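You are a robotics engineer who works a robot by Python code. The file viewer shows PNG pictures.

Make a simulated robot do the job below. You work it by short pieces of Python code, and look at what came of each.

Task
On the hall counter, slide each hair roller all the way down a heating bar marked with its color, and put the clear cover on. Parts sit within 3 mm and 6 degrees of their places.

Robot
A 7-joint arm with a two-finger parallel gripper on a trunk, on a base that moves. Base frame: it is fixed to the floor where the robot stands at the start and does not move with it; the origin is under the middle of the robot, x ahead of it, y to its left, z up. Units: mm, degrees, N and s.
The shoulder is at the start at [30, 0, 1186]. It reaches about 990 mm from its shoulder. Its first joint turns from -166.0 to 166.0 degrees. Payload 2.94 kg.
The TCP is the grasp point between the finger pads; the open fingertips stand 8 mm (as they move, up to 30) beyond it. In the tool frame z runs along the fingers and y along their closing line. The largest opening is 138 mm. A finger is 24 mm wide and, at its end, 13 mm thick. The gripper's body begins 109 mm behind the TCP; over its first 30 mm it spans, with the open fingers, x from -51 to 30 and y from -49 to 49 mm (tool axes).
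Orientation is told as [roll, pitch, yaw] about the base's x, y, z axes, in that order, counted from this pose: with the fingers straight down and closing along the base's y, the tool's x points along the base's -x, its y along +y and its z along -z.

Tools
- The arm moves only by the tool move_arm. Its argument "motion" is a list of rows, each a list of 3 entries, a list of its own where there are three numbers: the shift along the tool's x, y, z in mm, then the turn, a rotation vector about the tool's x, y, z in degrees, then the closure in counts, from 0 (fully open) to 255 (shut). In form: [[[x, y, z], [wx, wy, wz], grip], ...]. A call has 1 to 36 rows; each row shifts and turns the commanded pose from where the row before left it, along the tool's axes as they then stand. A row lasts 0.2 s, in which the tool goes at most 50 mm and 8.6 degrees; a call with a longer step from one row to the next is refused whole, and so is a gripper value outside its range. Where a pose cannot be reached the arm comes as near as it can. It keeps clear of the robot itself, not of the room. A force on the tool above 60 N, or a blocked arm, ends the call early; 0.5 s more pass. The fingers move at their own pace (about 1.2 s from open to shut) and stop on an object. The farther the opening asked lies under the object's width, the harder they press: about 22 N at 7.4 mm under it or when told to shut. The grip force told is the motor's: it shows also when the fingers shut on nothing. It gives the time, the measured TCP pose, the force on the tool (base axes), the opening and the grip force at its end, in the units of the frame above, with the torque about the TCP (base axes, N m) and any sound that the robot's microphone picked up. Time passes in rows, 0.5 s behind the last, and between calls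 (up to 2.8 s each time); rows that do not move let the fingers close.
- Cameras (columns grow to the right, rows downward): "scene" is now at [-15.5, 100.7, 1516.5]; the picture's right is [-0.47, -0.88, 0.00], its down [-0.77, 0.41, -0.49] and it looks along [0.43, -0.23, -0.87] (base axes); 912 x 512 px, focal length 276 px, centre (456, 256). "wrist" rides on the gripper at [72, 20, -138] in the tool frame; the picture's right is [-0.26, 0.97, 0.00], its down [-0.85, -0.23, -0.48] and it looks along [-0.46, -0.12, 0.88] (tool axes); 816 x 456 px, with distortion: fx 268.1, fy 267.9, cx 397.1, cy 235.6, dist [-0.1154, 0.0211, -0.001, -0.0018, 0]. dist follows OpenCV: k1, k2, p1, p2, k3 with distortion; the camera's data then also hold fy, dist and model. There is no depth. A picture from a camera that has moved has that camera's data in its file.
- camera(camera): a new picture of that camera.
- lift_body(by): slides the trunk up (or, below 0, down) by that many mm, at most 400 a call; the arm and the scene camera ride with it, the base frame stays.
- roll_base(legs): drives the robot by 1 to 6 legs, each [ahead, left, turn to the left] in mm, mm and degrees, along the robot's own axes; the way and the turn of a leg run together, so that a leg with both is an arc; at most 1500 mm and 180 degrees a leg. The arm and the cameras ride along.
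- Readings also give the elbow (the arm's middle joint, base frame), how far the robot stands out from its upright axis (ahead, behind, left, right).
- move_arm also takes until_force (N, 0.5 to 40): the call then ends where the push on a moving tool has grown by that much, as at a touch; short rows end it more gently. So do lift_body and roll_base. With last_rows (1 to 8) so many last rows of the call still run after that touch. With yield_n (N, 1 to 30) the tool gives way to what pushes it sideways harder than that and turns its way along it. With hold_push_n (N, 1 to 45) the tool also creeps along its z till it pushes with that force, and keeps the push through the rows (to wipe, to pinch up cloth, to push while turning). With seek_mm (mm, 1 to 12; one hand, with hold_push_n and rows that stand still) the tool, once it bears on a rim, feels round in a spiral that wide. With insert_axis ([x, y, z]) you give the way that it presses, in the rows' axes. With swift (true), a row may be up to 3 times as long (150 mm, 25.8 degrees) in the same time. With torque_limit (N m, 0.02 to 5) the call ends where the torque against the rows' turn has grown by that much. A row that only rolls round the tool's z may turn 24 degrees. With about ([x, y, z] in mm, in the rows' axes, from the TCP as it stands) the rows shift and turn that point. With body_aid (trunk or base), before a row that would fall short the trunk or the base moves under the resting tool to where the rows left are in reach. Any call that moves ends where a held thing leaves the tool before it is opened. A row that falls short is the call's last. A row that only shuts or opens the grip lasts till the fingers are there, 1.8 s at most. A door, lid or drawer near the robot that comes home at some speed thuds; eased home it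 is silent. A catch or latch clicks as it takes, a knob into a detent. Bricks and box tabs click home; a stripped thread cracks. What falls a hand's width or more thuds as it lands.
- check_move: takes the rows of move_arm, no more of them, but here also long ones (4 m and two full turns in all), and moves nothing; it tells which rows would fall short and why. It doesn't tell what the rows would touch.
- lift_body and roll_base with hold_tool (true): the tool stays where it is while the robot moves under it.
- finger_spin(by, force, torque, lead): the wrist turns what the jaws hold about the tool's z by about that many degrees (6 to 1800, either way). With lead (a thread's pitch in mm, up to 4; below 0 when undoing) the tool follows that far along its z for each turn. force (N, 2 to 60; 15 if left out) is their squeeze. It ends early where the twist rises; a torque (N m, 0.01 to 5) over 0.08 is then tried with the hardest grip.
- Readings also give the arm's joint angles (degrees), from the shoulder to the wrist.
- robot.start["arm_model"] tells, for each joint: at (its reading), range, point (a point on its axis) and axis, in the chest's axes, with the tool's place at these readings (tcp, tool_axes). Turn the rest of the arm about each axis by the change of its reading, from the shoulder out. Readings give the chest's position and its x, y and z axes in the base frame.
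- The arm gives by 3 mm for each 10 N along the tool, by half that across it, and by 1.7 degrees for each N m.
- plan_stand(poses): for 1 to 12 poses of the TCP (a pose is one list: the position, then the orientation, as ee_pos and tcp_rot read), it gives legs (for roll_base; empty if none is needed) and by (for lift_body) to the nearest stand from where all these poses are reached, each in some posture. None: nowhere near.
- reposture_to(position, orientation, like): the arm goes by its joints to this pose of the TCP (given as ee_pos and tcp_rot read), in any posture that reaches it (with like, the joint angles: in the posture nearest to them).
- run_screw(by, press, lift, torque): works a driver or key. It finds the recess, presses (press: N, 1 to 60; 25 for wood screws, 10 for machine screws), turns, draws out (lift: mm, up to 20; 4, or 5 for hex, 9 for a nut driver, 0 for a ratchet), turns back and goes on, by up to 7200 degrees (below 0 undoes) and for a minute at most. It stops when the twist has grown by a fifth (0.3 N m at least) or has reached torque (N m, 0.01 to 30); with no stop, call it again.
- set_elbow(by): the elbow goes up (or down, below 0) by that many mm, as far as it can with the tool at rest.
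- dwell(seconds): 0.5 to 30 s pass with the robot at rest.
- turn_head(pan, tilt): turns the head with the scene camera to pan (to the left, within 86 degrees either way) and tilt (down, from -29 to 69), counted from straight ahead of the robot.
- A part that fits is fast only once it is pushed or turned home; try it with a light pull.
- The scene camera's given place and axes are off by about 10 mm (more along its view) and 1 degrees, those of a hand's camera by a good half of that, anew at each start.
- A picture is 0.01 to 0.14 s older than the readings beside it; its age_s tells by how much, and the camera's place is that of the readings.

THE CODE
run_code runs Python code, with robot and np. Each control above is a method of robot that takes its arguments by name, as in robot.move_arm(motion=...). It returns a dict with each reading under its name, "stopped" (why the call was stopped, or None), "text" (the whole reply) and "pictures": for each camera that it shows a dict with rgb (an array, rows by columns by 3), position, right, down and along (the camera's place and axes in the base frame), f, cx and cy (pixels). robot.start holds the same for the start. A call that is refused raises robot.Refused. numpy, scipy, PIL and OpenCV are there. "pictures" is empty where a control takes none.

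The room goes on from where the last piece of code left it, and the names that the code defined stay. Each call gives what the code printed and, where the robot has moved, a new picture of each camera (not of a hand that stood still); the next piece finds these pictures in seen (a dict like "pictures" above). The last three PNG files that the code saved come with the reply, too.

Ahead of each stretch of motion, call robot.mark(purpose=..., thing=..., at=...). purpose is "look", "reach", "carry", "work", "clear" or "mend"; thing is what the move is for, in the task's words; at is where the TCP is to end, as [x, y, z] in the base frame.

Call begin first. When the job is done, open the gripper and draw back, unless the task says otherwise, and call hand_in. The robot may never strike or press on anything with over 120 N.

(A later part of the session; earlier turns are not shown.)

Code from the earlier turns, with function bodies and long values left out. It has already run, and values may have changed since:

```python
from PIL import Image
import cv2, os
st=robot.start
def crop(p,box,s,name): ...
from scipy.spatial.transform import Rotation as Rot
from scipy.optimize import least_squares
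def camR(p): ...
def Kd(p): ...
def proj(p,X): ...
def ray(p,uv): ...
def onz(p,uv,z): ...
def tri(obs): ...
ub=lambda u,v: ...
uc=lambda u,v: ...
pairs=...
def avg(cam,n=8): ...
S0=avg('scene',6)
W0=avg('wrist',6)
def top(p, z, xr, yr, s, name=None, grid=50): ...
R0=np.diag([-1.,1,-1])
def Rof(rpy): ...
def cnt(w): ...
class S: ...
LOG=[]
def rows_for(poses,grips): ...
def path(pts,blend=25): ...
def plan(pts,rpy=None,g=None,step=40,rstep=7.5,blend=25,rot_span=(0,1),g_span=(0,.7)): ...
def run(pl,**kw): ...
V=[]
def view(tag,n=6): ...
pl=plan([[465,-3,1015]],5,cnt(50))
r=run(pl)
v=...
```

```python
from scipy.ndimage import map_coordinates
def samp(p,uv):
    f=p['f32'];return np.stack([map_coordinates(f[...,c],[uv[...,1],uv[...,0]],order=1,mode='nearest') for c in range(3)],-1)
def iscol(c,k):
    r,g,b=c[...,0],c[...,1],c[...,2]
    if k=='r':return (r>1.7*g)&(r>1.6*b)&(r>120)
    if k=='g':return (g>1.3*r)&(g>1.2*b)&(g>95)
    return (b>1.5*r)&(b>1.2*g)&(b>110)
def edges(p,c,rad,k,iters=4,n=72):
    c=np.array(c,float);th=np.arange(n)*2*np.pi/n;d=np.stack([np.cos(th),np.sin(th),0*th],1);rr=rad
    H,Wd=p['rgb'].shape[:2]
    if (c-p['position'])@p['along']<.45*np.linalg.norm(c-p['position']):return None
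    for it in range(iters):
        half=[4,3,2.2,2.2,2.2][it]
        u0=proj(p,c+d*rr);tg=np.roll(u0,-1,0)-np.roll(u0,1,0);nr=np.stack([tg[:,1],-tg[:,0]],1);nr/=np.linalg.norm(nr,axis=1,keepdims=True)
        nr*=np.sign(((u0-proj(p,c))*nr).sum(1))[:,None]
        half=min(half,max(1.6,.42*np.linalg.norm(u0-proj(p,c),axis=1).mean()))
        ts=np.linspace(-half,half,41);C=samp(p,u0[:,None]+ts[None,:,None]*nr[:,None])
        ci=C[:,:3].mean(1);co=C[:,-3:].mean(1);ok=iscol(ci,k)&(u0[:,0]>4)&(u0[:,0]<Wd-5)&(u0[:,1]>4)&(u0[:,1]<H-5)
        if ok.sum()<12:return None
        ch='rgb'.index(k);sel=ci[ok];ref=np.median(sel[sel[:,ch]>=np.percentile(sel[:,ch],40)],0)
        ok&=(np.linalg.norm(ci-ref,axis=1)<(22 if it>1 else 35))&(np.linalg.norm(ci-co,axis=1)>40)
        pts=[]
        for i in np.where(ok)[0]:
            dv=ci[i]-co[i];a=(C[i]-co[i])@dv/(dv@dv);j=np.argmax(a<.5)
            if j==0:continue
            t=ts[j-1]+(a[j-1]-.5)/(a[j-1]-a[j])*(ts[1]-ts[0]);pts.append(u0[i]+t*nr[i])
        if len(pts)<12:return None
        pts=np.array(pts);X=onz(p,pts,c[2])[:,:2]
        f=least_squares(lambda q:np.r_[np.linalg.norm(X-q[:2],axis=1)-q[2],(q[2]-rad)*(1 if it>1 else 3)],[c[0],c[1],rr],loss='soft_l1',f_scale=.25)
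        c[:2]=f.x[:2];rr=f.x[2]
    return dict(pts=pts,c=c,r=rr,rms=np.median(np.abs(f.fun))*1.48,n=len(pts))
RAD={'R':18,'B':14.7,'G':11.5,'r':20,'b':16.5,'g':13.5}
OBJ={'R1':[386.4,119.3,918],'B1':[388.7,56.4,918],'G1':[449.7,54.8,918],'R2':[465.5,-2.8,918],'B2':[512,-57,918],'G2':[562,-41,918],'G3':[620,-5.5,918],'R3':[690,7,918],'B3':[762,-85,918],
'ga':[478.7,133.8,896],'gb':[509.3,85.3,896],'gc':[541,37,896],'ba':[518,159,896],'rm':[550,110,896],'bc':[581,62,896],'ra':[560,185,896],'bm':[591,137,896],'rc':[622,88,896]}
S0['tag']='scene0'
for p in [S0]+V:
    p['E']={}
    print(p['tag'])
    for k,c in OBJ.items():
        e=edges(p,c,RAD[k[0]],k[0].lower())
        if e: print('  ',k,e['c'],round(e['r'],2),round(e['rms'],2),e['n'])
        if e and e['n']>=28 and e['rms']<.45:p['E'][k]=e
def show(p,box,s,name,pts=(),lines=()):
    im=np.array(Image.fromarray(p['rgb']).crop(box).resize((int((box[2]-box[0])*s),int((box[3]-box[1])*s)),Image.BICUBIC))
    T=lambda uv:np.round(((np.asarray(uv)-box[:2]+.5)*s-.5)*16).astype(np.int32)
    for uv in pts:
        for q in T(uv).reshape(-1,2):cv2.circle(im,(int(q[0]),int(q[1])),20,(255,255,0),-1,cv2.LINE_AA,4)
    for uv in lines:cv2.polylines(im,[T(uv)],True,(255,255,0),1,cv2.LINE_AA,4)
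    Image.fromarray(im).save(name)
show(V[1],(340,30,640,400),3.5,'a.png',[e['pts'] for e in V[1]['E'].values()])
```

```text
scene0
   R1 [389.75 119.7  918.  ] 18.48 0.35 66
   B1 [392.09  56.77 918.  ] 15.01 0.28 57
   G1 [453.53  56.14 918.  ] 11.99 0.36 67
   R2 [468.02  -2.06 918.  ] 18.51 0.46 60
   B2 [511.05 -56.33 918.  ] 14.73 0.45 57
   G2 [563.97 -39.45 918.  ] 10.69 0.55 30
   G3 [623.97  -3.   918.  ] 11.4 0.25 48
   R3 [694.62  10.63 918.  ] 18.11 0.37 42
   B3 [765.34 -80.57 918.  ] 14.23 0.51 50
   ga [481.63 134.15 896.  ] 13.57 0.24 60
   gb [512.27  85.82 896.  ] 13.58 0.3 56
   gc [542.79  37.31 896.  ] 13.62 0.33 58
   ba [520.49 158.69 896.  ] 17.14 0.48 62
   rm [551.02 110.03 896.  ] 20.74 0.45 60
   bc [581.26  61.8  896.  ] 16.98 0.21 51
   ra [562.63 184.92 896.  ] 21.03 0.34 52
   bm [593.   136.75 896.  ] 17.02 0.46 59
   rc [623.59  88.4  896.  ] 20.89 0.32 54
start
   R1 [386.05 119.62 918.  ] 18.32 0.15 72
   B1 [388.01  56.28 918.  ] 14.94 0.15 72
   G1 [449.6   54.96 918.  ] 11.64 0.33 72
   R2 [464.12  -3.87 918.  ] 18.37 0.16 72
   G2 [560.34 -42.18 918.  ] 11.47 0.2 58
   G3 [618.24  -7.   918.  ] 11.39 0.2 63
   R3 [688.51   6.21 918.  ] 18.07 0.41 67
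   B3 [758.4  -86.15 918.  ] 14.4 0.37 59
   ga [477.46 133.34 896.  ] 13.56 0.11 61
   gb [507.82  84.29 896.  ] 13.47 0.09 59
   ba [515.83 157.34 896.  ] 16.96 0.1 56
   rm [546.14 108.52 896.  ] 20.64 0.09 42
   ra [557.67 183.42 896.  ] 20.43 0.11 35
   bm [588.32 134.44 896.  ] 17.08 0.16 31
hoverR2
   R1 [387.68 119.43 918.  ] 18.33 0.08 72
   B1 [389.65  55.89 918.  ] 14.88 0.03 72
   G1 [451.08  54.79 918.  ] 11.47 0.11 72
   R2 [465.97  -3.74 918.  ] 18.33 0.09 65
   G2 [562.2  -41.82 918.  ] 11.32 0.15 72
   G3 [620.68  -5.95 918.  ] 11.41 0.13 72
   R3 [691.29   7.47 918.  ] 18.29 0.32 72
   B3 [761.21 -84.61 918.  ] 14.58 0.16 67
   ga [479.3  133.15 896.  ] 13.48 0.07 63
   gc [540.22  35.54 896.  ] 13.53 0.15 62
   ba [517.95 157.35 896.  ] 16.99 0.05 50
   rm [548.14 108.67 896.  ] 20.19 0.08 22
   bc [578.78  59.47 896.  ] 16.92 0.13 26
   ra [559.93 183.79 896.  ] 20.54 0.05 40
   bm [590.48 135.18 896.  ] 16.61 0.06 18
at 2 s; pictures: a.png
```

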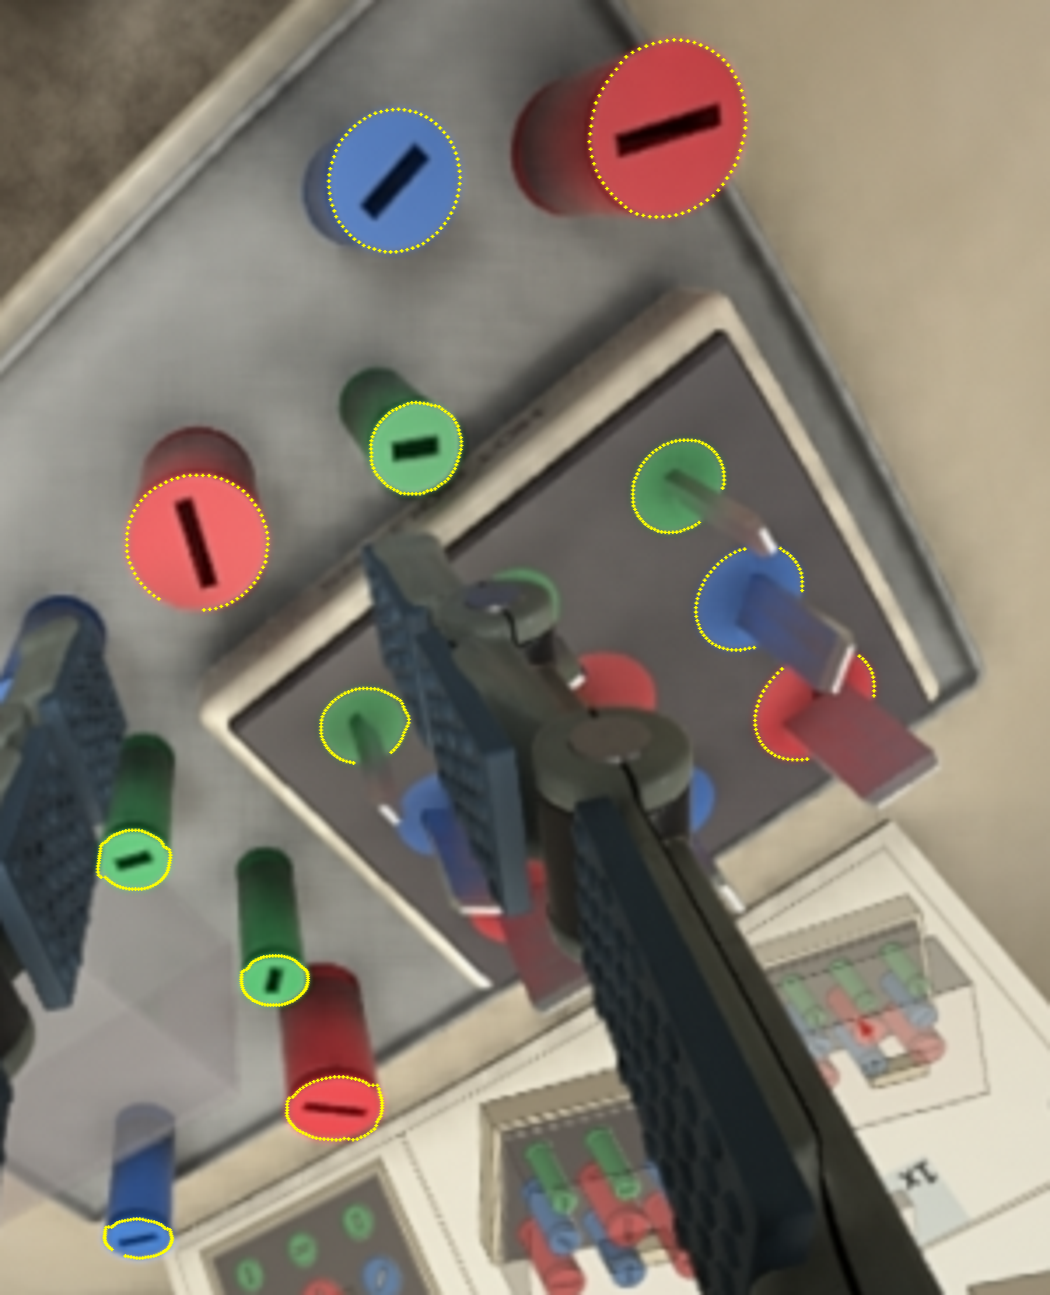

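```python
TC=np.array([71.5,20.5,-137.8]); RC=Rot.from_euler('xyz',[-28.34,0,105.3],degrees=True).as_matrix()
def toolpose(p):
    R=camR(p)@RC.T; return p['position']-R@TC,R
def withpose(p,pos,M):
    q=dict(p);q.update(position=pos,right=M[:,0],down=M[:,1],along=M[:,2]);return q
def corr(p,m,d=np.zeros(6)):
    t,R=toolpose(p);R=Rot.from_rotvec(d[3:],degrees=True).as_matrix()@R
    pos=p['position']+d[:3]
    q=withpose(p,pos+R@m[:3],R@Rot.from_rotvec(m[3:],degrees=True).as_matrix()@RC);q['T']=pos-R@TC;q['TR']=R;return q
def corrS(p,m): return withpose(p,p['position']+m[:3],Rot.from_rotvec(m[3:],degrees=True).as_matrix()@camR(p))
GRID={'ga':(-1,1),'gb':(-1,0),'gc':(-1,-1),'ba':(0,1),'rm':(0,0),'bc':(0,-1),'ra':(1,1),'bm':(1,0),'rc':(1,-1)}
MPRI=[np.zeros(6),np.array([3,3,3,.4,.4,.4])]
def bundle(views,verbose=True):
    names=list(OBJ);rk=list(RAD)
    def unpack(x):
        m=x[:6];ms=x[6:12];z=x[12:14];rad=dict(zip(rk,x[14:20]));xy=x[20:20+2*len(names)].reshape(-1,2);d=x[20+2*len(names):].reshape(-1,6)
        return m,ms,z,rad,{k:np.r_[xy[i],z[0 if k[0].isupper() else 1]] for i,k in enumerate(names)},d
    # each circle is reduced to 4 points of its fitted outline
    data=[]
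    for p in [S0]+views:
        ks=[k for k in p['E'] if k in OBJ];uv=[];w=[]
        for k in ks:
            e=p['E'][k];uv.append(proj(p,e['c']+e['r']*np.array([[1,0,0],[-1,0,0],[0,1,0],[0,-1,0]])))
            w.append(1/((.06+e['rms']*.7)*(72/e['n'])**1.2))
        data.append((p,ks,np.array(uv),np.array(w)))
    def res(x):
        m,ms,z,rad,O,d=unpack(x);out=[(m-MPRI[0])/MPRI[1],ms/[8,8,8,.8,.8,.8],(d/[.45,.45,.45,.08,.08,.08]).ravel()]
        for i,(p,ks,uv,w) in enumerate(data):
            if not ks:continue
            q=corrS(p,ms) if i==0 else corr(p,m,d[i-1]);C=np.array([O[k] for k in ks])
            X=onz(q,uv,C[:,2:3]);c=X.mean(1);r=np.linalg.norm(X-c[:,None],axis=2).mean(1)
            out+=[((c-C)[:,:2]*w[:,None]).ravel(),(r-[rad[k[0]] for k in ks])*w*.7]
        return np.concatenate(out)
    x0=np.r_[np.zeros(12),918,896,[RAD[k] for k in rk],np.array([OBJ[k][:2] for k in names]).ravel(),np.zeros(6*len(views))]
    f=least_squares(res,x0,loss='soft_l1',f_scale=1.5);m,ms,z,rad,O,d=unpack(f.x)
    sd=np.sqrt(np.diag(np.linalg.pinv(f.jac.T@f.jac)))
    print('m',m,'sd',sd[:6],'\nms',ms,'z',z,sd[12:14],'rms',np.sqrt(np.mean(f.fun**2)))
    if verbose:
        print({k:round(float(a),2) for k,a in rad.items()});print(d)
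        print({k:O[k][:2] for k in names})
    S.m,S.ms,S.z=m,ms,z;OBJ.update(O);RAD.update(rad)
    for p,a in zip(views,d):p['d']=a
bundle(V)
crop(V[1],(280,160,560,340),5,'a.png');crop(V[0],(160,220,330,400),6,'b.png');crop(V[0],(510,160,720,320),6,'c.png')
```

```text
m [-0.03 -0.22  0.46  0.08 -0.41  0.05] sd [2.85 2.85 2.88 0.14 0.14 0.19] 
ms [-0.98  3.79  3.31 -0.19  0.12 -0.44] z [918.11 896.85] [3.08 3.17] rms 0.34269263100886604
{'R': 18.33, 'B': 14.84, 'G': 11.49, 'r': 20.65, 'b': 16.98, 'g': 13.51}
[[ 0.08  0.02  0.02  0.01 -0.08 -0.01]
 [-0.08 -0.03 -0.03 -0.02  0.06  0.01]]
{'R1': array([389.21, 118.57]), 'B1': array([391.13,  55.29]), 'G1': array([452.57,  54.23]), 'R2': array([467.37,  -4.32]), 'B2': array([509.83, -59.2 ]), 'G2': array([564.07, -42.52]), 'G3': array([622.95,  -6.7 ]), 'R3': array([694.28,   6.73]), 'B3': array([765.47, -86.14]), 'ga': array([480.66, 132.15]), 'gb': array([511.11,  83.42]), 'gc': array([541.52,  34.83]), 'ba': array([519.26, 156.37]), 'rm': array([549.67, 107.85]), 'bc': array([579.88,  58.93]), 'ra': array([561.38, 182.77]), 'bm': array([592.15, 134.06]), 'rc': array([622.32,  85.27])}
at 2 s; pictures: a.png, b.png, c.png
```

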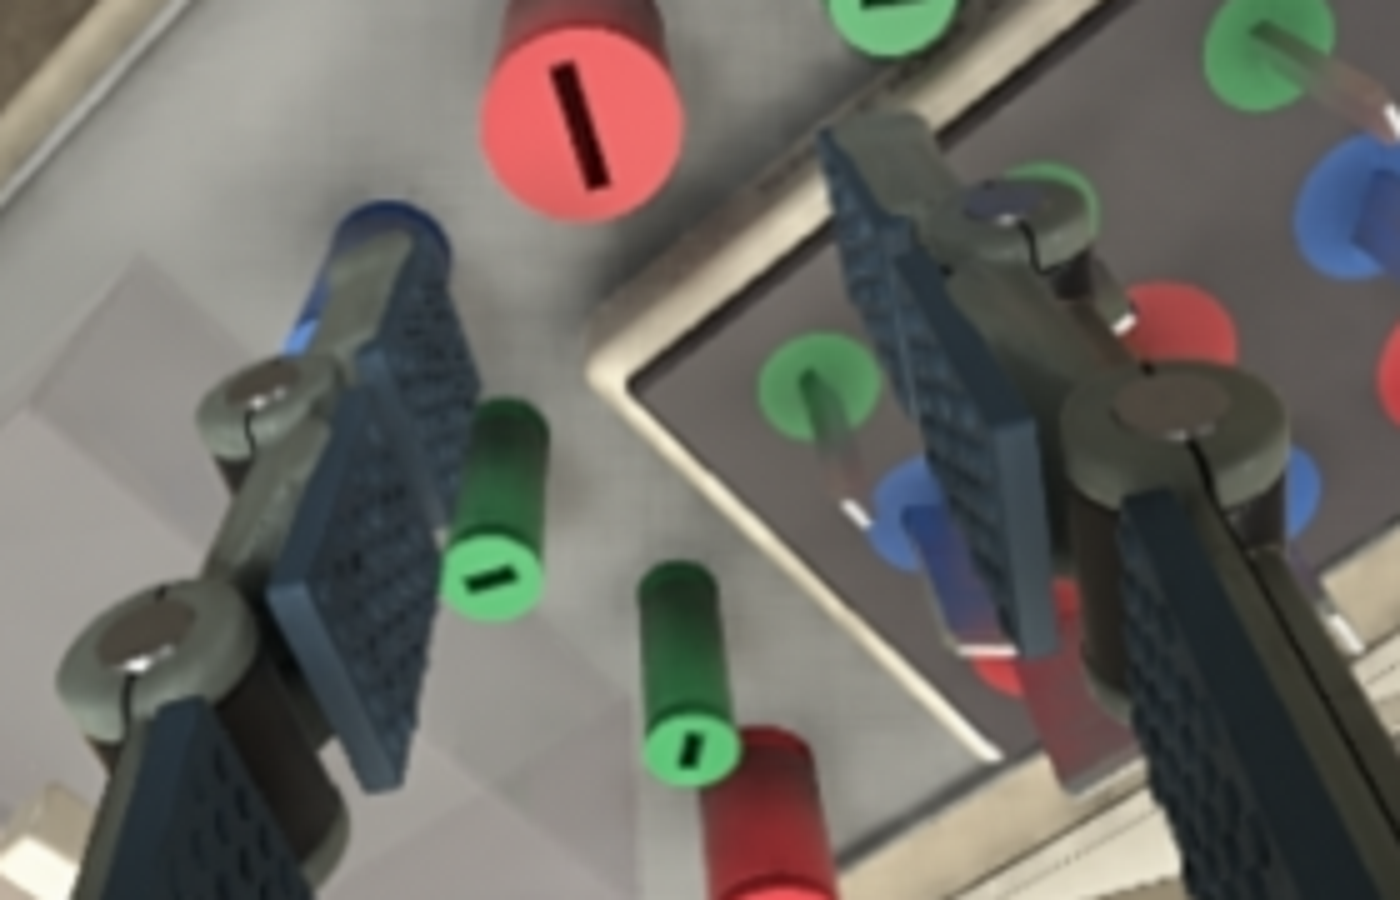

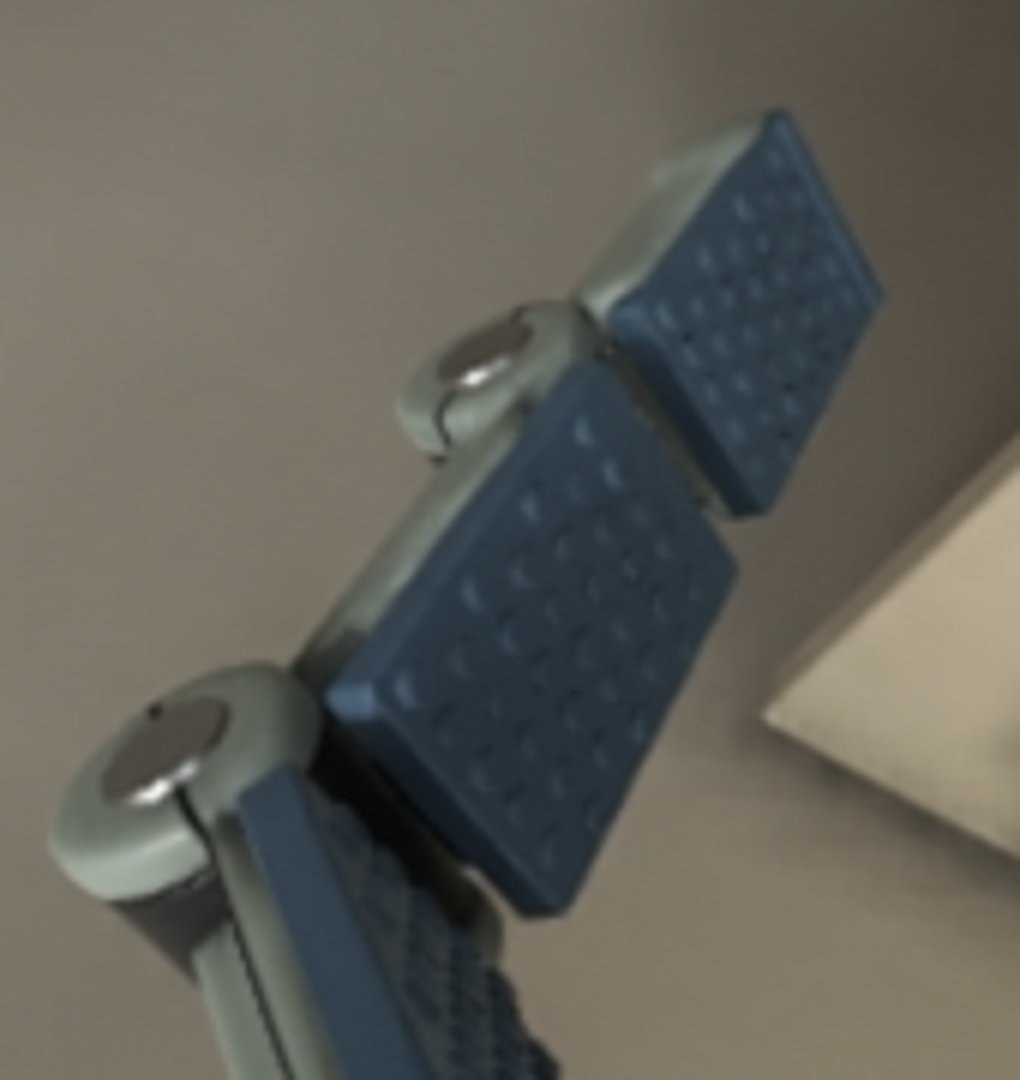

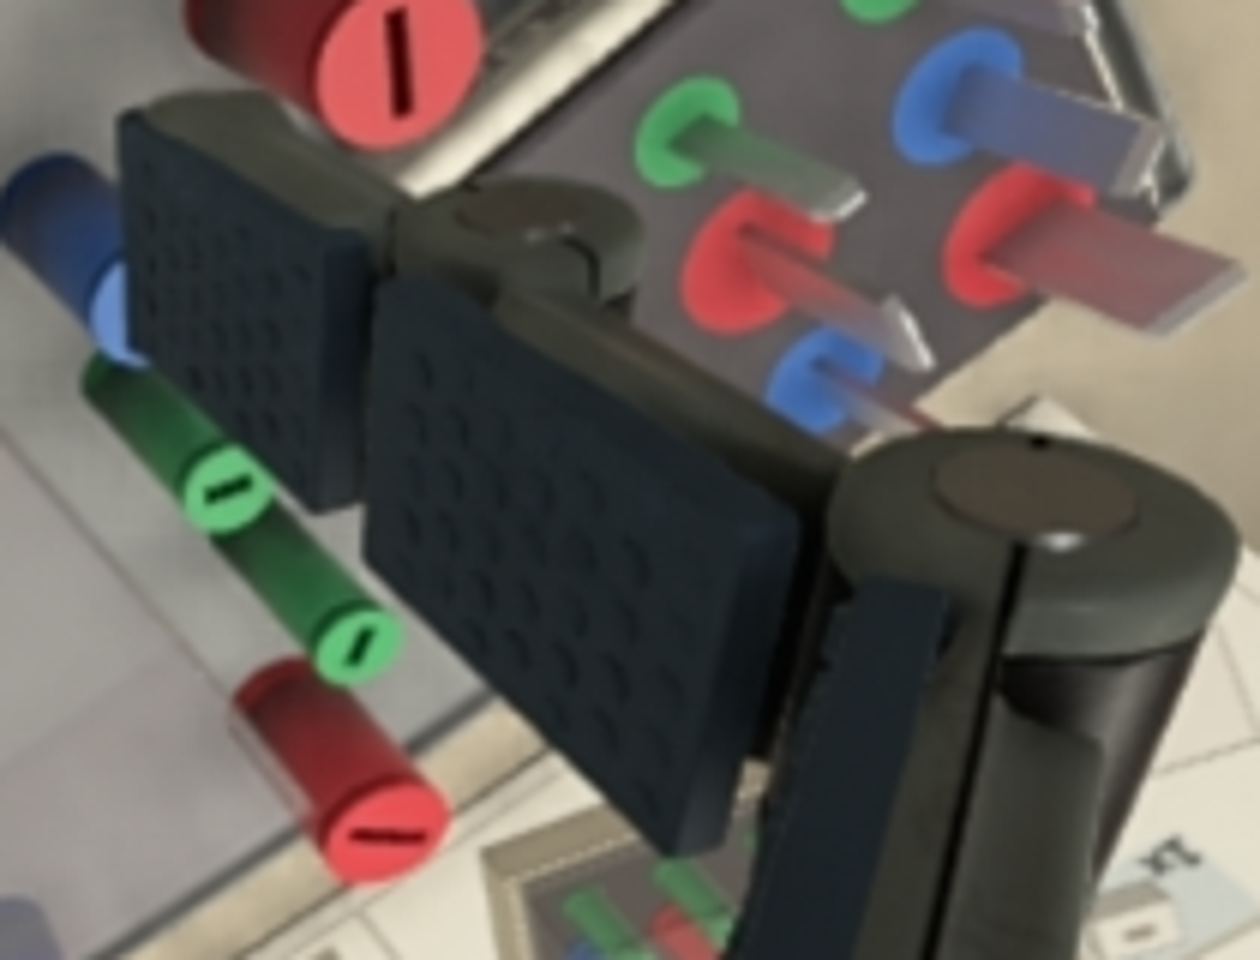

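```python
U=lambda o,s,u,v:np.array([o[0]+(u+.5)/s-.5,o[1]+(v+.5)/s-.5])
def toolcam(m): return withpose(V[0],TC+m[:3],Rot.from_rotvec(m[3:],degrees=True).as_matrix()@RC)
FO=[]
for (o,s,y,vi,L) in [((160,220),6,-69,0,[(0,1,790,112),(0,-1,887,296),(1,1,633,318),(1,-1,766,516),(2,1,603,366),(2,-1,739,566),(3,1,380,712),(3,-1,563,914)]),
 ((510,160),6,69,0,[(0,1,117,115),(0,-1,130,345),(1,1,330,245),(1,-1,314,514),(2,1,378,290),(2,-1,363,555),(3,1,745,535),(3,-1,668,858)]),
 ((280,160),5,-24.55,1,[(0,1,436,236),(0,-1,482,388),(3,1,303,598),(3,-1,400,788)]),((280,160),5,24.55,1,[(0,1,817,135),(3,1,997,432),(3,-1,1022,660)])]:
    for j,sx,u,v in L:FO.append((j,sx,y,vi,U(o,s,u,v)))
def fr(x):
    q=toolcam(x[:6]);z=np.r_[8,x[6:9]];hw=x[9:13]
    return np.r_[np.concatenate([proj(q,[sx*hw[j],y+np.sign(y)*x[14+vi],z[j]+vi*x[13]])-uv for j,sx,y,vi,uv in FO])/.6,(x[3:6]-S.m[3:])/.15,x[14:16]/.4]
f=least_squares(fr,np.r_[np.zeros(6),-20,-25,-55,11,11,11,11,20,0,0]);print(f.x,np.sqrt(np.diag(np.linalg.inv(f.jac.T@f.jac))),f.fun.std())
from scipy.special import erf
def slot(q,c,rad):
    g=np.arange(-rad,rad,.25);X,Y=np.meshgrid(g,g,indexing='ij');mk=X*X+Y*Y<(rad-2.8)**2;x,y=X[mk],Y[mk]
    uv=proj(q,np.stack([x+c[0],y+c[1],0*x+c[2]],1));I=samp(q,uv).max(1)
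    bg=np.percentile(I,65);w=np.clip((bg-I)/bg-.08,0,1);mx,my=(w@x)/w.sum(),(w@y)/w.sum()
    C=np.cov(np.stack([x,y]),aweights=w)
    J=np.linalg.inv(np.stack([proj(q,c+[1,0,0])-proj(q,c),proj(q,c+[0,1,0])-proj(q,c)],1));C=C-.6*J@J.T
    ev,vec=np.linalg.eigh(C);a=(np.degrees(np.arctan2(vec[1,1],vec[0,1]))+90)%180-90
    return np.array([a,mx,my,np.sqrt(12*ev[1]),np.sqrt(12*max(ev[0],0))])
cq=lambda p:corr(p,S.m,p.get('d',np.zeros(6)))
Sq=corrS(S0,S.ms)
for k in OBJ:
    if k[0].isupper():print(k,*[slot(q,OBJ[k],RAD[k[0]]) for q in [Sq]+[cq(p) for p in V if k in p['E']]])
crop(V[1],(190,190,430,400),5.5,'a.png');crop(V[0],(370,180,600,370),5.5,'b.png')
for n,uv in dict(BL=(306,213),BR=(388.5,135)).items():print(n,onz(Sq,np.array(uv),856))
print(tri([(Sq,(306,213)),(cq(V[1]),(595,264.5)),(cq(V[0]),(682.5,226))]))
```

```text
[ -5.82  -9.39  11.29   0.05   0.23   0.04 -25.63 -31.98 -64.87  11.11  11.15  10.76  10.75  20.8   -0.53   1.41] [0.41 0.27 0.82 0.08 0.11 0.08 0.39 0.4  0.51 0.16 0.17 0.16 0.11 0.25 0.38 0.17] 1.9192894501538111
R1 [-82.06  -0.06  -0.05  22.52   0.  ] [-80.93   0.03   0.25  23.76   3.86] [-81.26  -0.1   -0.03  23.98   4.28]
B1 [-54.43  -0.07  -0.32  15.05   0.  ] [-51.77  -0.09   0.11  16.95   3.48] [-51.69  -0.04   0.02  17.23   4.36]
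G1 [84.29 -0.16 -0.12  8.16  0.  ] [-87.52  -0.1   -0.11  10.24   3.32] [89.69 -0.19 -0.09 11.1   4.14]
R2 [ 6.59 -0.27 -0.17 21.71  0.  ] [ 5.82  0.02 -0.07 23.63  3.7 ] [ 5.91 -0.14 -0.08 24.3   4.11]
B2 [-41.34   0.32  -0.53  15.27   0.  ]
G2 [89.9   0.28 -0.43  5.98  0.  ] [-75.21  -0.09   0.11  11.59   2.88] [-81.64  -0.02  -0.07  10.86   3.22]
G3 [-24.22   0.4   -0.65   3.69   0.  ] [-22.68  -0.28   0.2   10.13   0.45] [-18.88  -0.21  -0.19  10.32   3.49]
R3 [68.2  -0.04  0.62 21.61  0.  ] [69.47  0.25  0.21 22.9   0.  ] [69.16  0.29 -0.13 23.08  1.18]
B3 [-83.07   0.28  -0.63  15.21   0.  ] [-78.93   0.66   0.45  15.58   0.  ] [-80.59   0.9   -0.64  15.44   0.  ]
BL [652.27 252.73 856.  ]
BR [868.14 -98.12 856.  ]
(array([651.38, 252.9 , 856.37]), [array([-0.04,  0.15]), array([-0.85, -0.02]), array([0.68, 0.17])])
at 2 s; pictures: a.png, b.png
```

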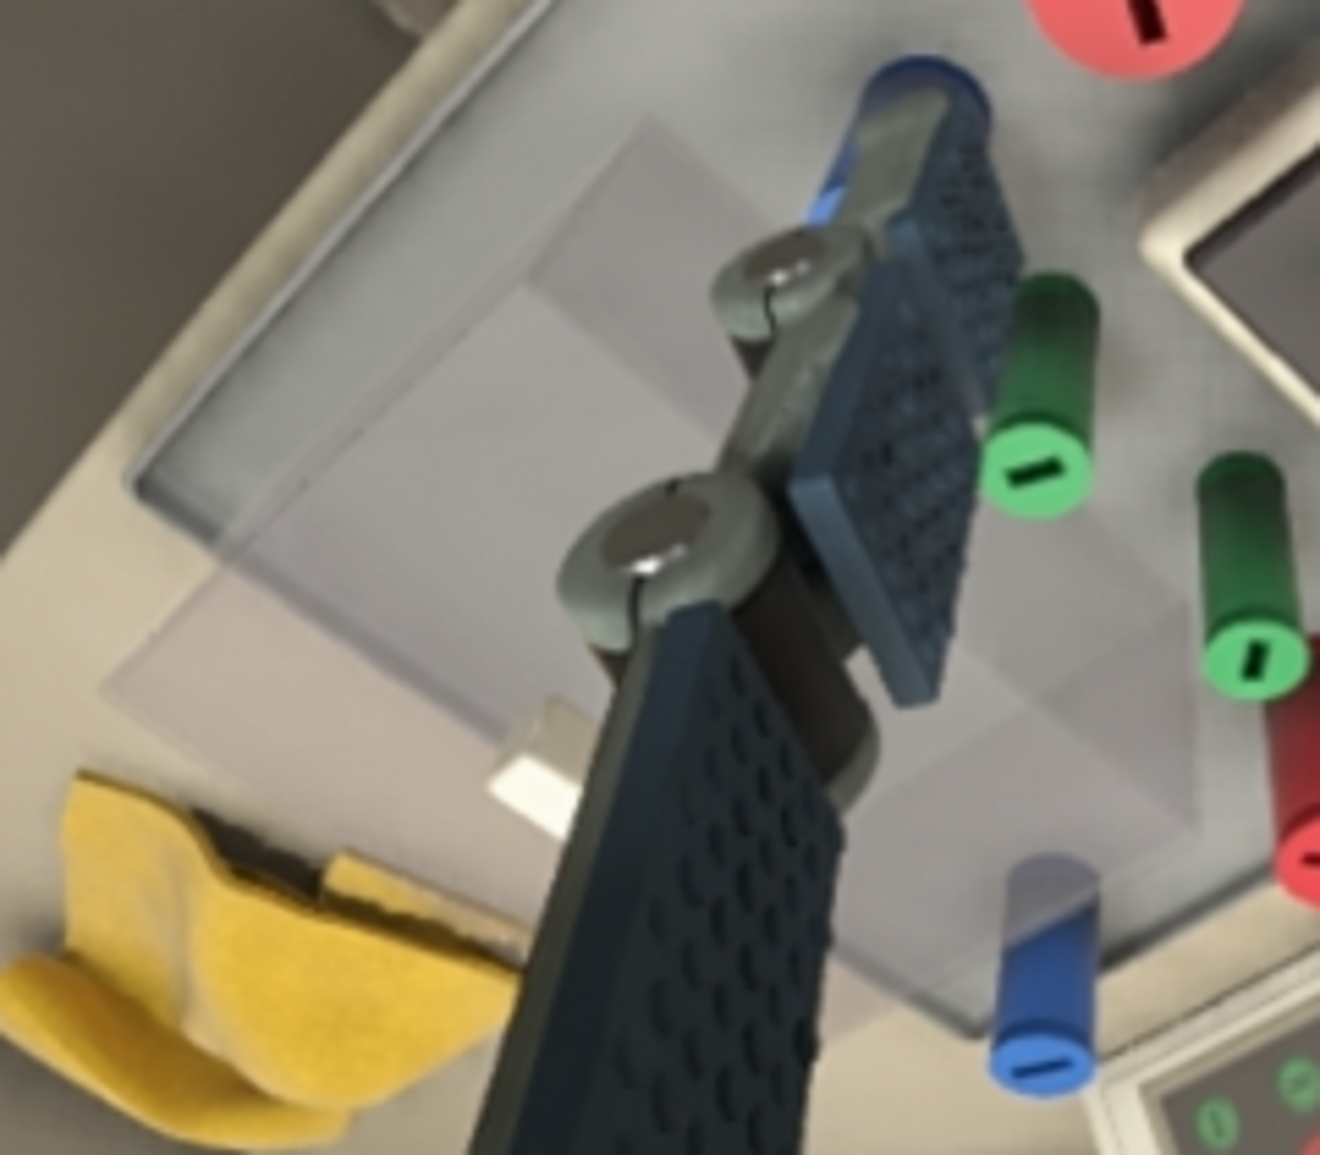

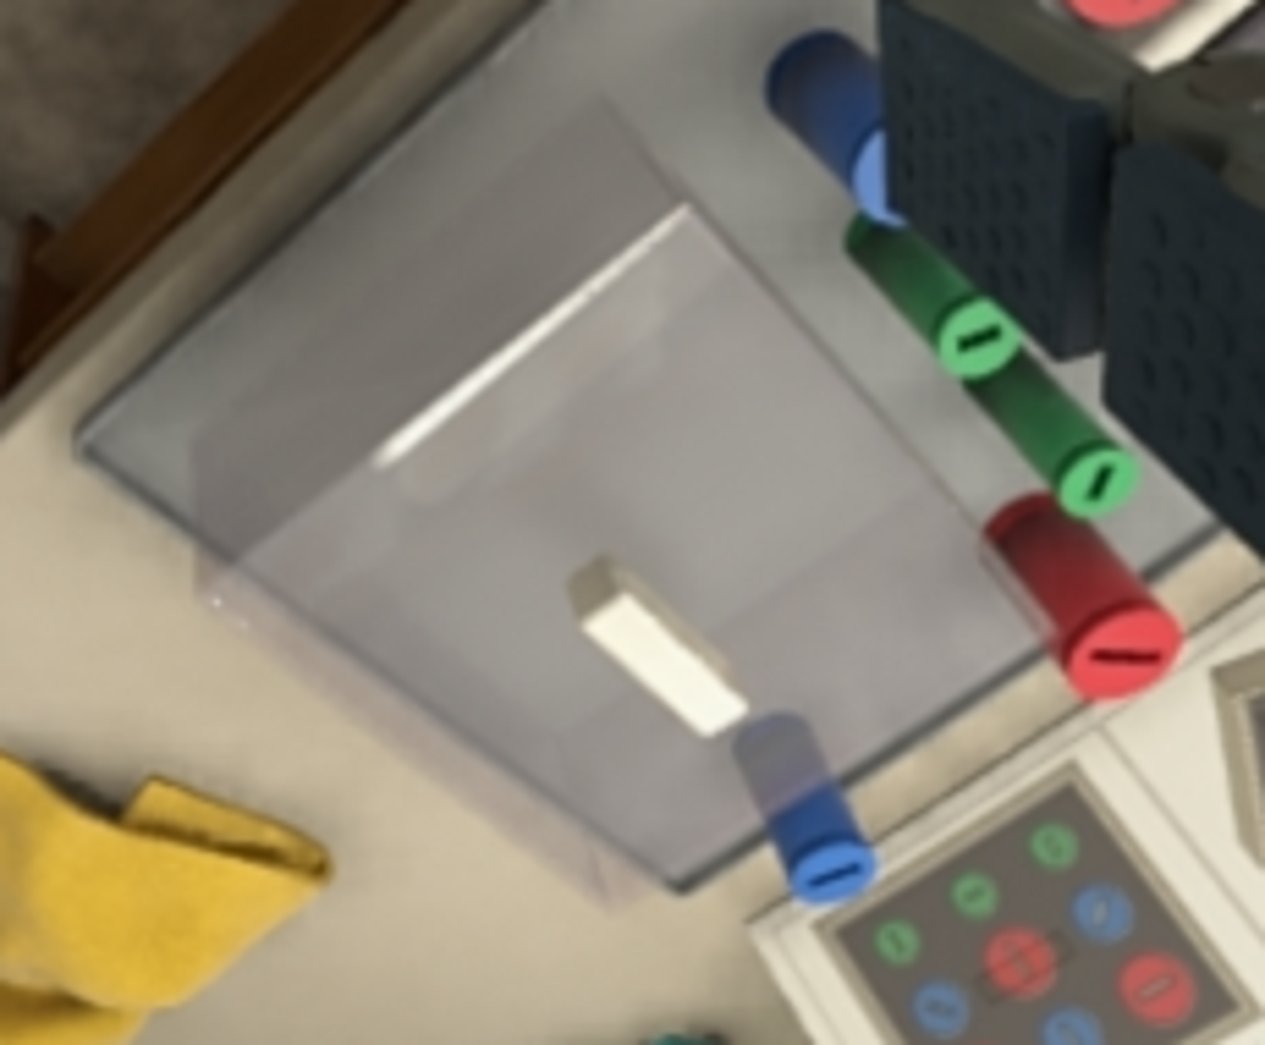

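```python
for m in (S.m,f.x[:6]):
    q=toolcam(m);print(m)
    for j,sx,y,vi,uv in FO:
        v=ray(q,uv);t=(y-q['position'][1])/v[1];t2=(sx*11-q['position'][0])/v[0];print(vi,j,sx,y,q['position']+v*t,q['position']+v*t2)
print(f.fun[:-5].reshape(-1,2).T*.6)
```

```text
[-0.03 -0.22  0.46  0.08 -0.41  0.05]
0 0 1 -69 [  8.08 -69.    13.49] [ 11.   -64.88   6.54]
0 0 -1 -69 [-17.43 -69.    13.5 ] [-11.   -62.54   2.58]
0 1 1 -69 [  9.46 -69.   -26.02] [ 11.   -66.78 -28.79]
0 1 -1 -69 [-15.57 -69.   -25.09] [-11.   -64.31 -30.98]
0 2 1 -69 [  9.21 -69.   -32.54] [ 11.   -66.43 -35.55]
0 2 -1 -69 [-15.26 -69.   -32.06] [-11.   -64.62 -37.22]
0 3 1 -69 [  8.58 -69.   -69.2 ] [ 11.   -65.57 -71.81]
0 3 -1 -69 [-14.37 -69.   -68.93] [-11.   -65.49 -71.62]
0 0 1 69 [ 23.1   69.   -22.52] [11.   81.19  6.21]
0 0 -1 69 [  3.62  69.   -23.12] [-11.    79.5    1.49]
0 1 1 69 [ 24.39  69.   -52.32] [ 11.    82.85 -28.14]
0 1 -1 69 [  4.71  69.   -51.53] [-11.    80.47 -31.33]
0 2 1 69 [ 23.69  69.   -57.48] [ 11.    81.93 -36.28]
0 2 -1 69 [  5.29  69.   -57.44] [-11.    80.99 -37.78]
0 3 1 69 [ 24.75  69.   -85.76] [ 11.    83.34 -70.58]
0 3 -1 69 [  5.71  69.   -85.47] [-11.    81.38 -72.28]
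1 0 1 -24.55 [ -1.4  -24.55  59.92] [ 11.   -16.92  26.35]
1 0 -1 -24.55 [-26.95 -24.55  54.51] [-11.   -17.28  23.42]
1 3 1 -24.55 [  5.5  -24.55 -40.97] [ 11.   -20.81 -49.01]
1 3 -1 -24.55 [-20.52 -24.55 -39.92] [-11.   -19.91 -50.  ]
1 0 1 24.55 [ 53.13  24.55 -87.35] [11.   34.35 27.52]
1 3 1 24.55 [  56.25   24.55 -114.8 ] [ 11.    37.23 -47.83]
1 3 -1 24.55 [  49.55   24.55 -114.16] [-11.    36.33 -50.13]
[-5.82 -9.39 11.29  0.05  0.23  0.04]
0 0 1 -69 [ 10.24 -69.     9.63] [ 11.   -67.9    7.77]
0 0 -1 -69 [-12.68 -69.     9.9 ] [-11.   -67.29   6.98]
0 1 1 -69 [ 11.1 -69.  -25.9] [ 11.   -69.14 -25.72]
0 1 -1 -69 [-11.38 -69.   -24.79] [-11.   -68.61 -25.29]
0 2 1 -69 [ 10.81 -69.   -31.74] [ 11.   -68.72 -32.08]
0 2 -1 -69 [-11.16 -69.   -31.06] [-11.   -68.83 -31.26]
0 3 1 -69 [  9.89 -69.   -64.67] [ 11.  -67.4 -65.9]
0 3 -1 -69 [-10.73 -69.   -64.19] [-11.   -69.29 -63.97]
0 0 1 69 [ 9.84 69.   10.35] [11.   67.79  7.49]
0 0 -1 69 [-13.28  69.     9.88] [-11.    67.33   5.94]
0 1 1 69 [ 10.95  69.   -24.99] [ 11.    68.95 -25.09]
0 1 -1 69 [-12.38  69.   -23.81] [-11.    67.98 -25.63]
0 2 1 69 [ 10.04  69.   -31.11] [ 11.    68.   -32.75]
0 2 -1 69 [-11.78  69.   -30.83] [-11.    68.41 -31.8 ]
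0 3 1 69 [ 10.92  69.   -64.68] [ 11.    68.91 -64.77]
0 3 -1 69 [-11.67  69.   -64.08] [-11.    68.5  -64.63]
1 0 1 -24.55 [  9.33 -24.55  31.45] [ 11.   -23.49  26.76]
1 0 -1 -24.55 [-11.1  -24.55  27.38] [-11.   -24.5   27.18]
1 3 1 -24.55 [ 13.98 -24.55 -49.15] [ 11.   -26.61 -44.68]
1 3 -1 -24.55 [ -6.74 -24.55 -48.06] [-11.   -26.65 -43.45]
1 0 1 24.55 [10.07 24.55 30.54] [11.   24.32 27.9 ]
1 3 1 24.55 [ 18.7   24.55 -55.25] [ 11.    26.75 -43.58]
1 3 -1 24.55 [ -2.27  24.55 -53.03] [-11.    26.28 -43.59]
[[-0.8  -1.17  1.13  0.15  0.82 -0.1  -0.47  0.43  0.81  0.38 -0.39  1.02  0.    0.35 -1.29  0.51 -3.48 -1.88  2.1   1.16  2.39 -1.71 -0.52]
 [-0.13 -0.42 -0.64  0.62  0.17  0.56 -1.38  1.38 -0.76 -1.81  0.4   0.02 -0.46 -0.28  1.22 -0.05 -0.4  -0.52 -0.8   0.35 -1.29  1.78  0.49]]
at 2 s; pictures: none, as the robot has not moved
```

```python
def fr(x):
    q=toolcam(x[:6]);z=np.r_[7.5,x[6:9]];hw=x[9:13]
    return np.r_[np.concatenate([proj(q,[sx*hw[j],y+np.sign(y)*(x[14+vi]+np.radians(x[16+vi])*(-8-z[j])),z[j]+vi*x[13]])-uv for j,sx,y,vi,uv in FO])/.6,(x[3:6]-S.m[3:])/.15,x[14:16]/.7]
f=least_squares(fr,np.r_[np.zeros(6),-20,-25,-55,11,11,11,11,20,0,0,0,0]);print(f.x,'\n',np.sqrt(np.diag(np.linalg.inv(f.jac.T@f.jac))),f.fun.std())
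MPRI[0]=np.r_[f.x[:3],0,0,0];MPRI[1]=np.array([.8,.5,1.5,.5,.5,.5])
bundle(V);Sq=corrS(S0,S.ms)
a=lambda u,v:U((190,190),5.5,u,v);b=lambda u,v:U((370,180),5.5,u,v)
q0,q1=cq(V[0]),cq(V[1])
for n,o in dict(coverTopNL=[(Sq,ub(863,391)),(q0,b(690,204)),(q1,a(527,285))],coverTopFL=[(Sq,ub(553,252)),(q1,a(1202,835))],coverTopNR=[(q0,b(195,595)),(q1,a(98,690))],coverTopFR=[(Sq,ub(735,68)),(q0,b(612,915))],coverBotNL=[(q0,b(603,92)),(q1,a(645,115))],
  handleNR=[(Sq,ub(832,222)),(q0,b(581,626)),(q1,a(487,787))],cardBL=[(Sq,(306,213)),(q1,(595,264.5)),(q0,(682.5,226))],
  five=[(Sq,U((195,30),6,484,872)),(q1,(648.5,350.5)),(q0,(748,288))]).items():print(n,*tri(o))
```

```text
[ -3.64  -8.95  11.28   0.12  -0.42   0.07 -25.04 -31.29 -64.01  11.28  11.38  10.99  11.02  20.88  -0.14   0.39   1.54   2.21] 
 [0.73 0.3  1.35 0.09 0.14 0.08 0.48 0.52 0.78 0.18 0.2  0.19 0.15 0.3  0.66 0.28 0.25 0.21] 1.001763329465327
m [-3.62 -8.93 11.14  0.04 -0.43  0.18] sd [0.8  0.5  1.49 0.14 0.14 0.19] 
ms [ 2.52 -3.06 -4.29 -0.18  0.22 -0.56] z [906.69 885.32] [1.78 1.91] rms 0.34462947646791203
{'R': 18.4, 'B': 14.89, 'G': 11.53, 'r': 20.73, 'b': 17.05, 'g': 13.56}
[[ 0.06 -0.03  0.05  0.   -0.08 -0.02]
 [-0.07  0.04 -0.04 -0.01  0.06  0.01]]
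{'R1': array([393.8 , 110.86]), 'B1': array([395.58,  47.33]), 'G1': array([457.23,  46.14]), 'R2': array([471.91, -12.63]), 'B2': array([514.47, -67.97]), 'G2': array([568.82, -51.17]), 'G3': array([628.  , -15.38]), 'R3': array([699.6 ,  -2.06]), 'B3': array([770.72, -95.37]), 'ga': array([485.62, 124.34]), 'gb': array([516.05,  75.36]), 'gc': array([546.44,  26.49]), 'ba': array([524.44, 148.57]), 'rm': array([554.81,  99.81]), 'bc': array([584.98,  50.58]), 'ra': array([566.79, 175.01]), 'bm': array([597.51, 126.03]), 'rc': array([627.6 ,  76.95])}
coverTopNL [ 501.82 -127.93  921.79] [array([-0.24,  0.23]), array([-0.08,  0.36]), array([-0.83, -0.03])]
coverTopFL [631.11 -28.71 947.92] [array([ 0.07, -0.34]), array([ 0.42, -0.82])]
coverTopNR [ 581.74 -266.85  921.59] [array([0.02, 0.07]), array([-0.01, -0.09])]
coverTopFR [ 742.03 -172.4   924.77] [array([-0.03, -0.1 ]), array([-0.03, -0.19])]
coverBotNL [ 501.61 -127.9   847.54] [array([-0.01, -0.08]), array([0.01, 0.1 ])]
handleNR [ 603.32 -168.31  937.21] [array([ 1.43, -2.36]), array([ 1.19, -2.04]), array([ 4.05, -2.61])]
cardBL [657.33 245.33 844.6 ] [array([-0.08,  0.11]), array([-0.87, -0.09]), array([0.65, 0.15])]
five [717.84 262.51 955.25] [array([-0.02,  0.08]), array([-0. ,  0.5]), array([-0.12, -0.26])]
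at 2 s; pictures: none, as the robot has not moved
```

```python
S1=avg('scene',3);q=corrS(S1,S.ms);q1=cq(V[1])
L=[]
for s in (1,-1):
    for z in (28.4,-4):
        L.append(proj(q,q1['T']+np.array([[12,s*24.5,z],[-12,s*24.5,z],[-12,s*37.5,z],[12,s*37.5,z]])@q1['TR'].T))
show(S1,(355,130,445,235),10,'a.png',lines=L);crop(S1,(355,130,445,235),10,'b.png');print(q1['T'])
```

```text
[ 465.23   -3.3  1015.88]
at 2 s; pictures: a.png, b.png
```

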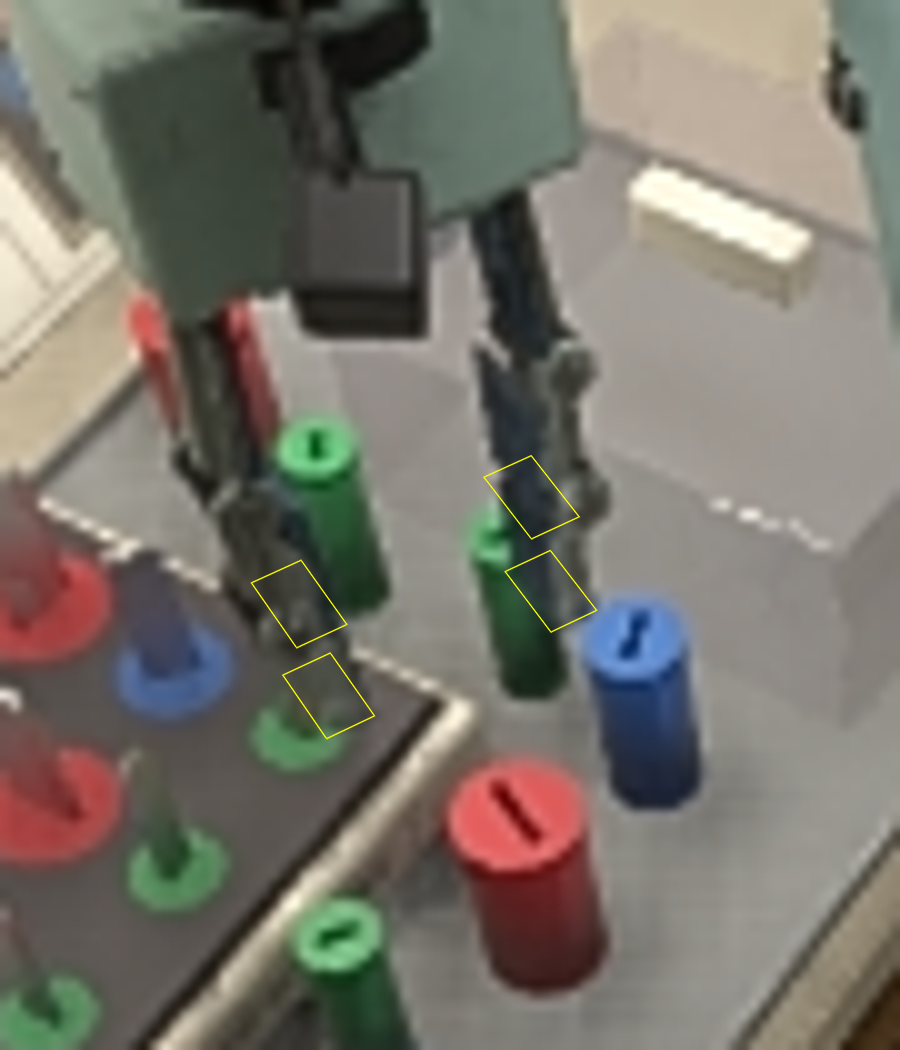

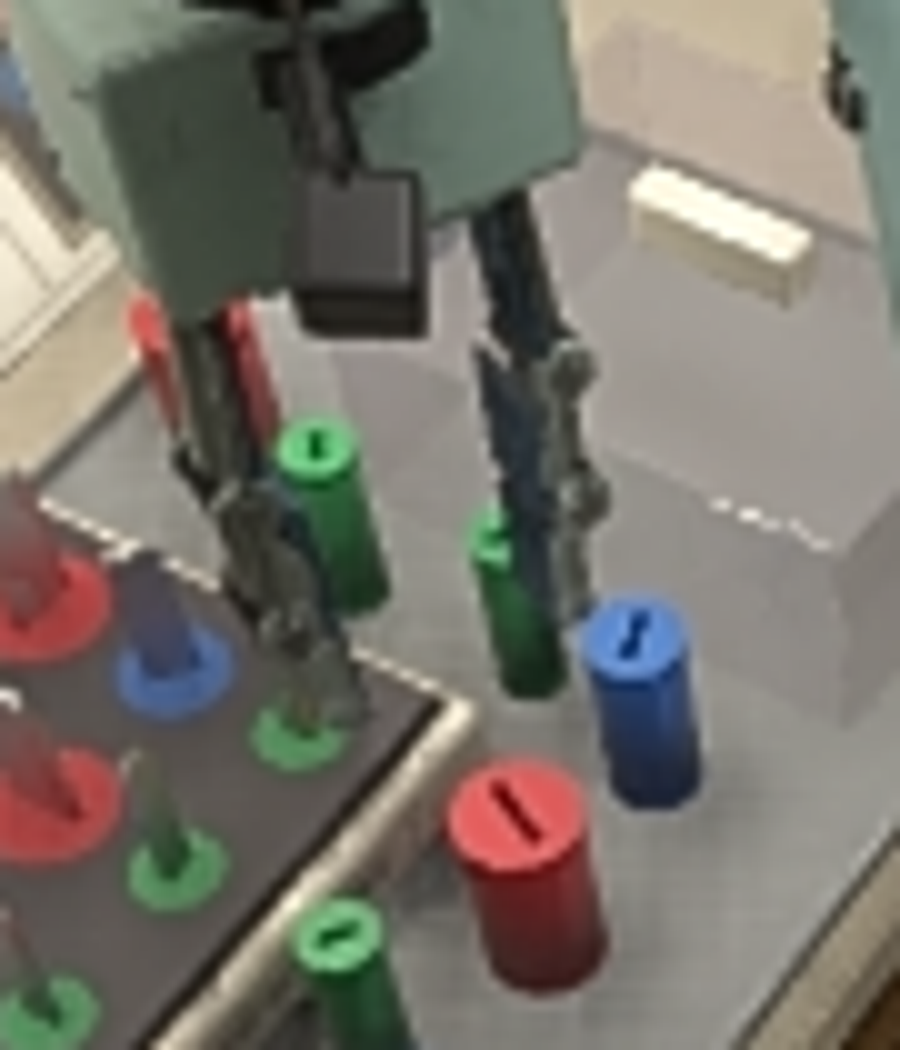

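```python
def fitview(p,skip=()):
    q=cq(p);p['E']={};out={}
    for k,c in OBJ.items():
        if k in skip or k in GONE:continue
        e=edges(q,c,RAD[k[0]],k[0].lower())
        if e and e['n']>=30 and e['rms']<.35 and abs(e['r']-RAD[k[0]])<.6:
            out[k]=e['c']-c
            X=onz(p,e['pts'],c[2]);e=dict(e);e['uv4']=proj(q,e['c']+e['r']*np.array([[1,0,0],[-1,0,0],[0,1,0],[0,-1,0]]));p['E'][k]=e
    return out
GONE=set()
for p in [S0]+V:
    for e in p['E'].values():e['uv4']=proj(p,e['c']+e['r']*np.array([[1,0,0],[-1,0,0],[0,1,0],[0,-1,0]]))
def bundle(views,verbose=True):
    names=list(OBJ);rk=list(RAD)
    def unpack(x):
        m=x[:6];ms=x[6:12];z=x[12:14];rad=dict(zip(rk,x[14:20]));xy=x[20:20+2*len(names)].reshape(-1,2);d=x[20+2*len(names):].reshape(-1,6)
        return m,ms,z,rad,{k:np.r_[xy[i],z[0 if k[0].isupper() else 1]] for i,k in enumerate(names)},d
    data=[]
    for p in [S0]+views:
        ks=[k for k in p['E'] if k in OBJ]
        data.append((p,ks,np.array([p['E'][k]['uv4'] for k in ks]),np.array([1/((.04+p['E'][k]['rms']*.6)*(72/p['E'][k]['n'])**1.2) for k in ks])))
    data=[(p,ks,ray(p,uv)@camR(p) if ks else None,w) for p,ks,uv,w in data]
    def res(x):
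        m,ms,z,rad,O,d=unpack(x);out=[(m-MPRI[0])/MPRI[1],ms/[8,8,8,.8,.8,.8],(d/[.4,.4,.4,.07,.07,.07]).ravel()]
        for i,(p,ks,rc,w) in enumerate(data):
            if not ks:continue
            q=corrS(p,ms) if i==0 else corr(p,m,d[i-1]);C=np.array([O[k] for k in ks])
            v=rc@camR(q).T;X=q['position']+v*((C[:,2:3]-q['position'][2])/v[...,2])[...,None];c=X.mean(1);r=np.linalg.norm(X-c[:,None],axis=2).mean(1)
            out+=[((c-C)[:,:2]*w[:,None]).ravel(),(r-[rad[k[0]] for k in ks])*w*.5]
        return np.concatenate(out)
    x0=np.r_[S.m,S.ms,S.z,[RAD[k] for k in rk],np.array([OBJ[k][:2] for k in names]).ravel(),np.concatenate([p.get('d',np.zeros(6)) for p in views])]
    f=least_squares(res,x0,loss='soft_l1',f_scale=1.5);m,ms,z,rad,O,d=unpack(f.x)
    sd=np.sqrt(np.diag(np.linalg.pinv(f.jac.T@f.jac)))
    print('m',m,'sd',sd[:6],'\nms',ms,'z',z,sd[12:14],'rms',np.sqrt(np.mean(f.fun**2)))
    if verbose:
        print({k:round(float(a),2) for k,a in rad.items()});print(d)
        print(' '.join('%s%s'%(k,O[k][:2]) for k in names))
    S.m,S.ms,S.z=m,ms,z;OBJ.update(O);RAD.update(rad)
    for p,a in zip(views,d):p['d']=a
c=OBJ['R2']
robot.mark(purpose='reach',thing='red hair roller',at=[c[0],c[1],915])
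run(plan([[c[0],c[1],965],[c[0],c[1],915]],5.9,step=30))
v=view('atR2');print(fitview(v));bundle(V);print(cq(v)['T'])
print(slot(cq(v),OBJ['R2'],RAD['R']))
show(v,(250,100,700,456),3,'a.png',[e['pts'] for e in v['E'].values()])
```

```text
cmd [471.91 -12.63 915.  ] [0.  0.  5.9] rows 5 stopped: None
  pos [472.5, -13.5, 918.3] rot [-0.3, 0.0, 5.8] F [-0.5, 0.7, 0.2] M [0.04, -0.01, -0.04] w 49.1 gf 0.0 t 3.5
{'R1': array([-0.16,  0.29,  0.  ]), 'B1': array([-0.05,  0.88,  0.  ]), 'G1': array([-0.71,  0.84,  0.  ]), 'R2': array([-0.72,  1.43,  0.  ]), 'G2': array([-1.59,  1.82,  0.  ]), 'G3': array([-1.82,  1.66,  0.  ]), 'ga': array([-0.82,  0.32,  0.  ]), 'gc': array([-1.15,  1.22,  0.  ]), 'ba': array([-1.01,  0.3 ,  0.  ]), 'rm': array([-1.04,  0.43,  0.  ]), 'ra': array([-1.54,  0.66,  0.  ]), 'bm': array([-1.73,  0.53,  0.  ])}
m [-3.65 -8.95 11.2   0.04 -0.4   0.12] sd [0.8  0.5  1.48 0.1  0.1  0.17] 
ms [ 0.51 -2.41 -3.   -0.18  0.23 -0.48] z [905.14 883.64] [1.64 1.71] rms 0.4679741283840541
{'R': 18.49, 'B': 14.97, 'G': 11.58, 'r': 20.81, 'b': 17.13, 'g': 13.6}
[[ 0.01 -0.12  0.02 -0.   -0.09 -0.01]
 [-0.13  0.84 -0.42  0.01  0.06  0.03]
 [ 0.12 -0.46  0.39 -0.01  0.01 -0.03]]
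R1[393.52 112.21] B1[395.42  48.41] G1[457.29  47.25] R2[472.17 -11.73] B2[514.98 -67.26] G2[569.49 -50.29] G3[628.95 -14.24] R3[700.79  -0.79] B3[772.28 -94.36] ga[485.75 125.84] gb[516.39  76.72] gc[547.    27.68] ba[524.72 150.29] rm[555.39 101.21] bc[585.65  51.93] ra[567.16 177.  ] bm[597.98 127.72] rc[628.42  78.49]
[472.19 -13.65 918.18]
[ 5.77  0.11  0.17 24.32  6.03]
at 4 s; pictures: scene, wrist, a.png
```

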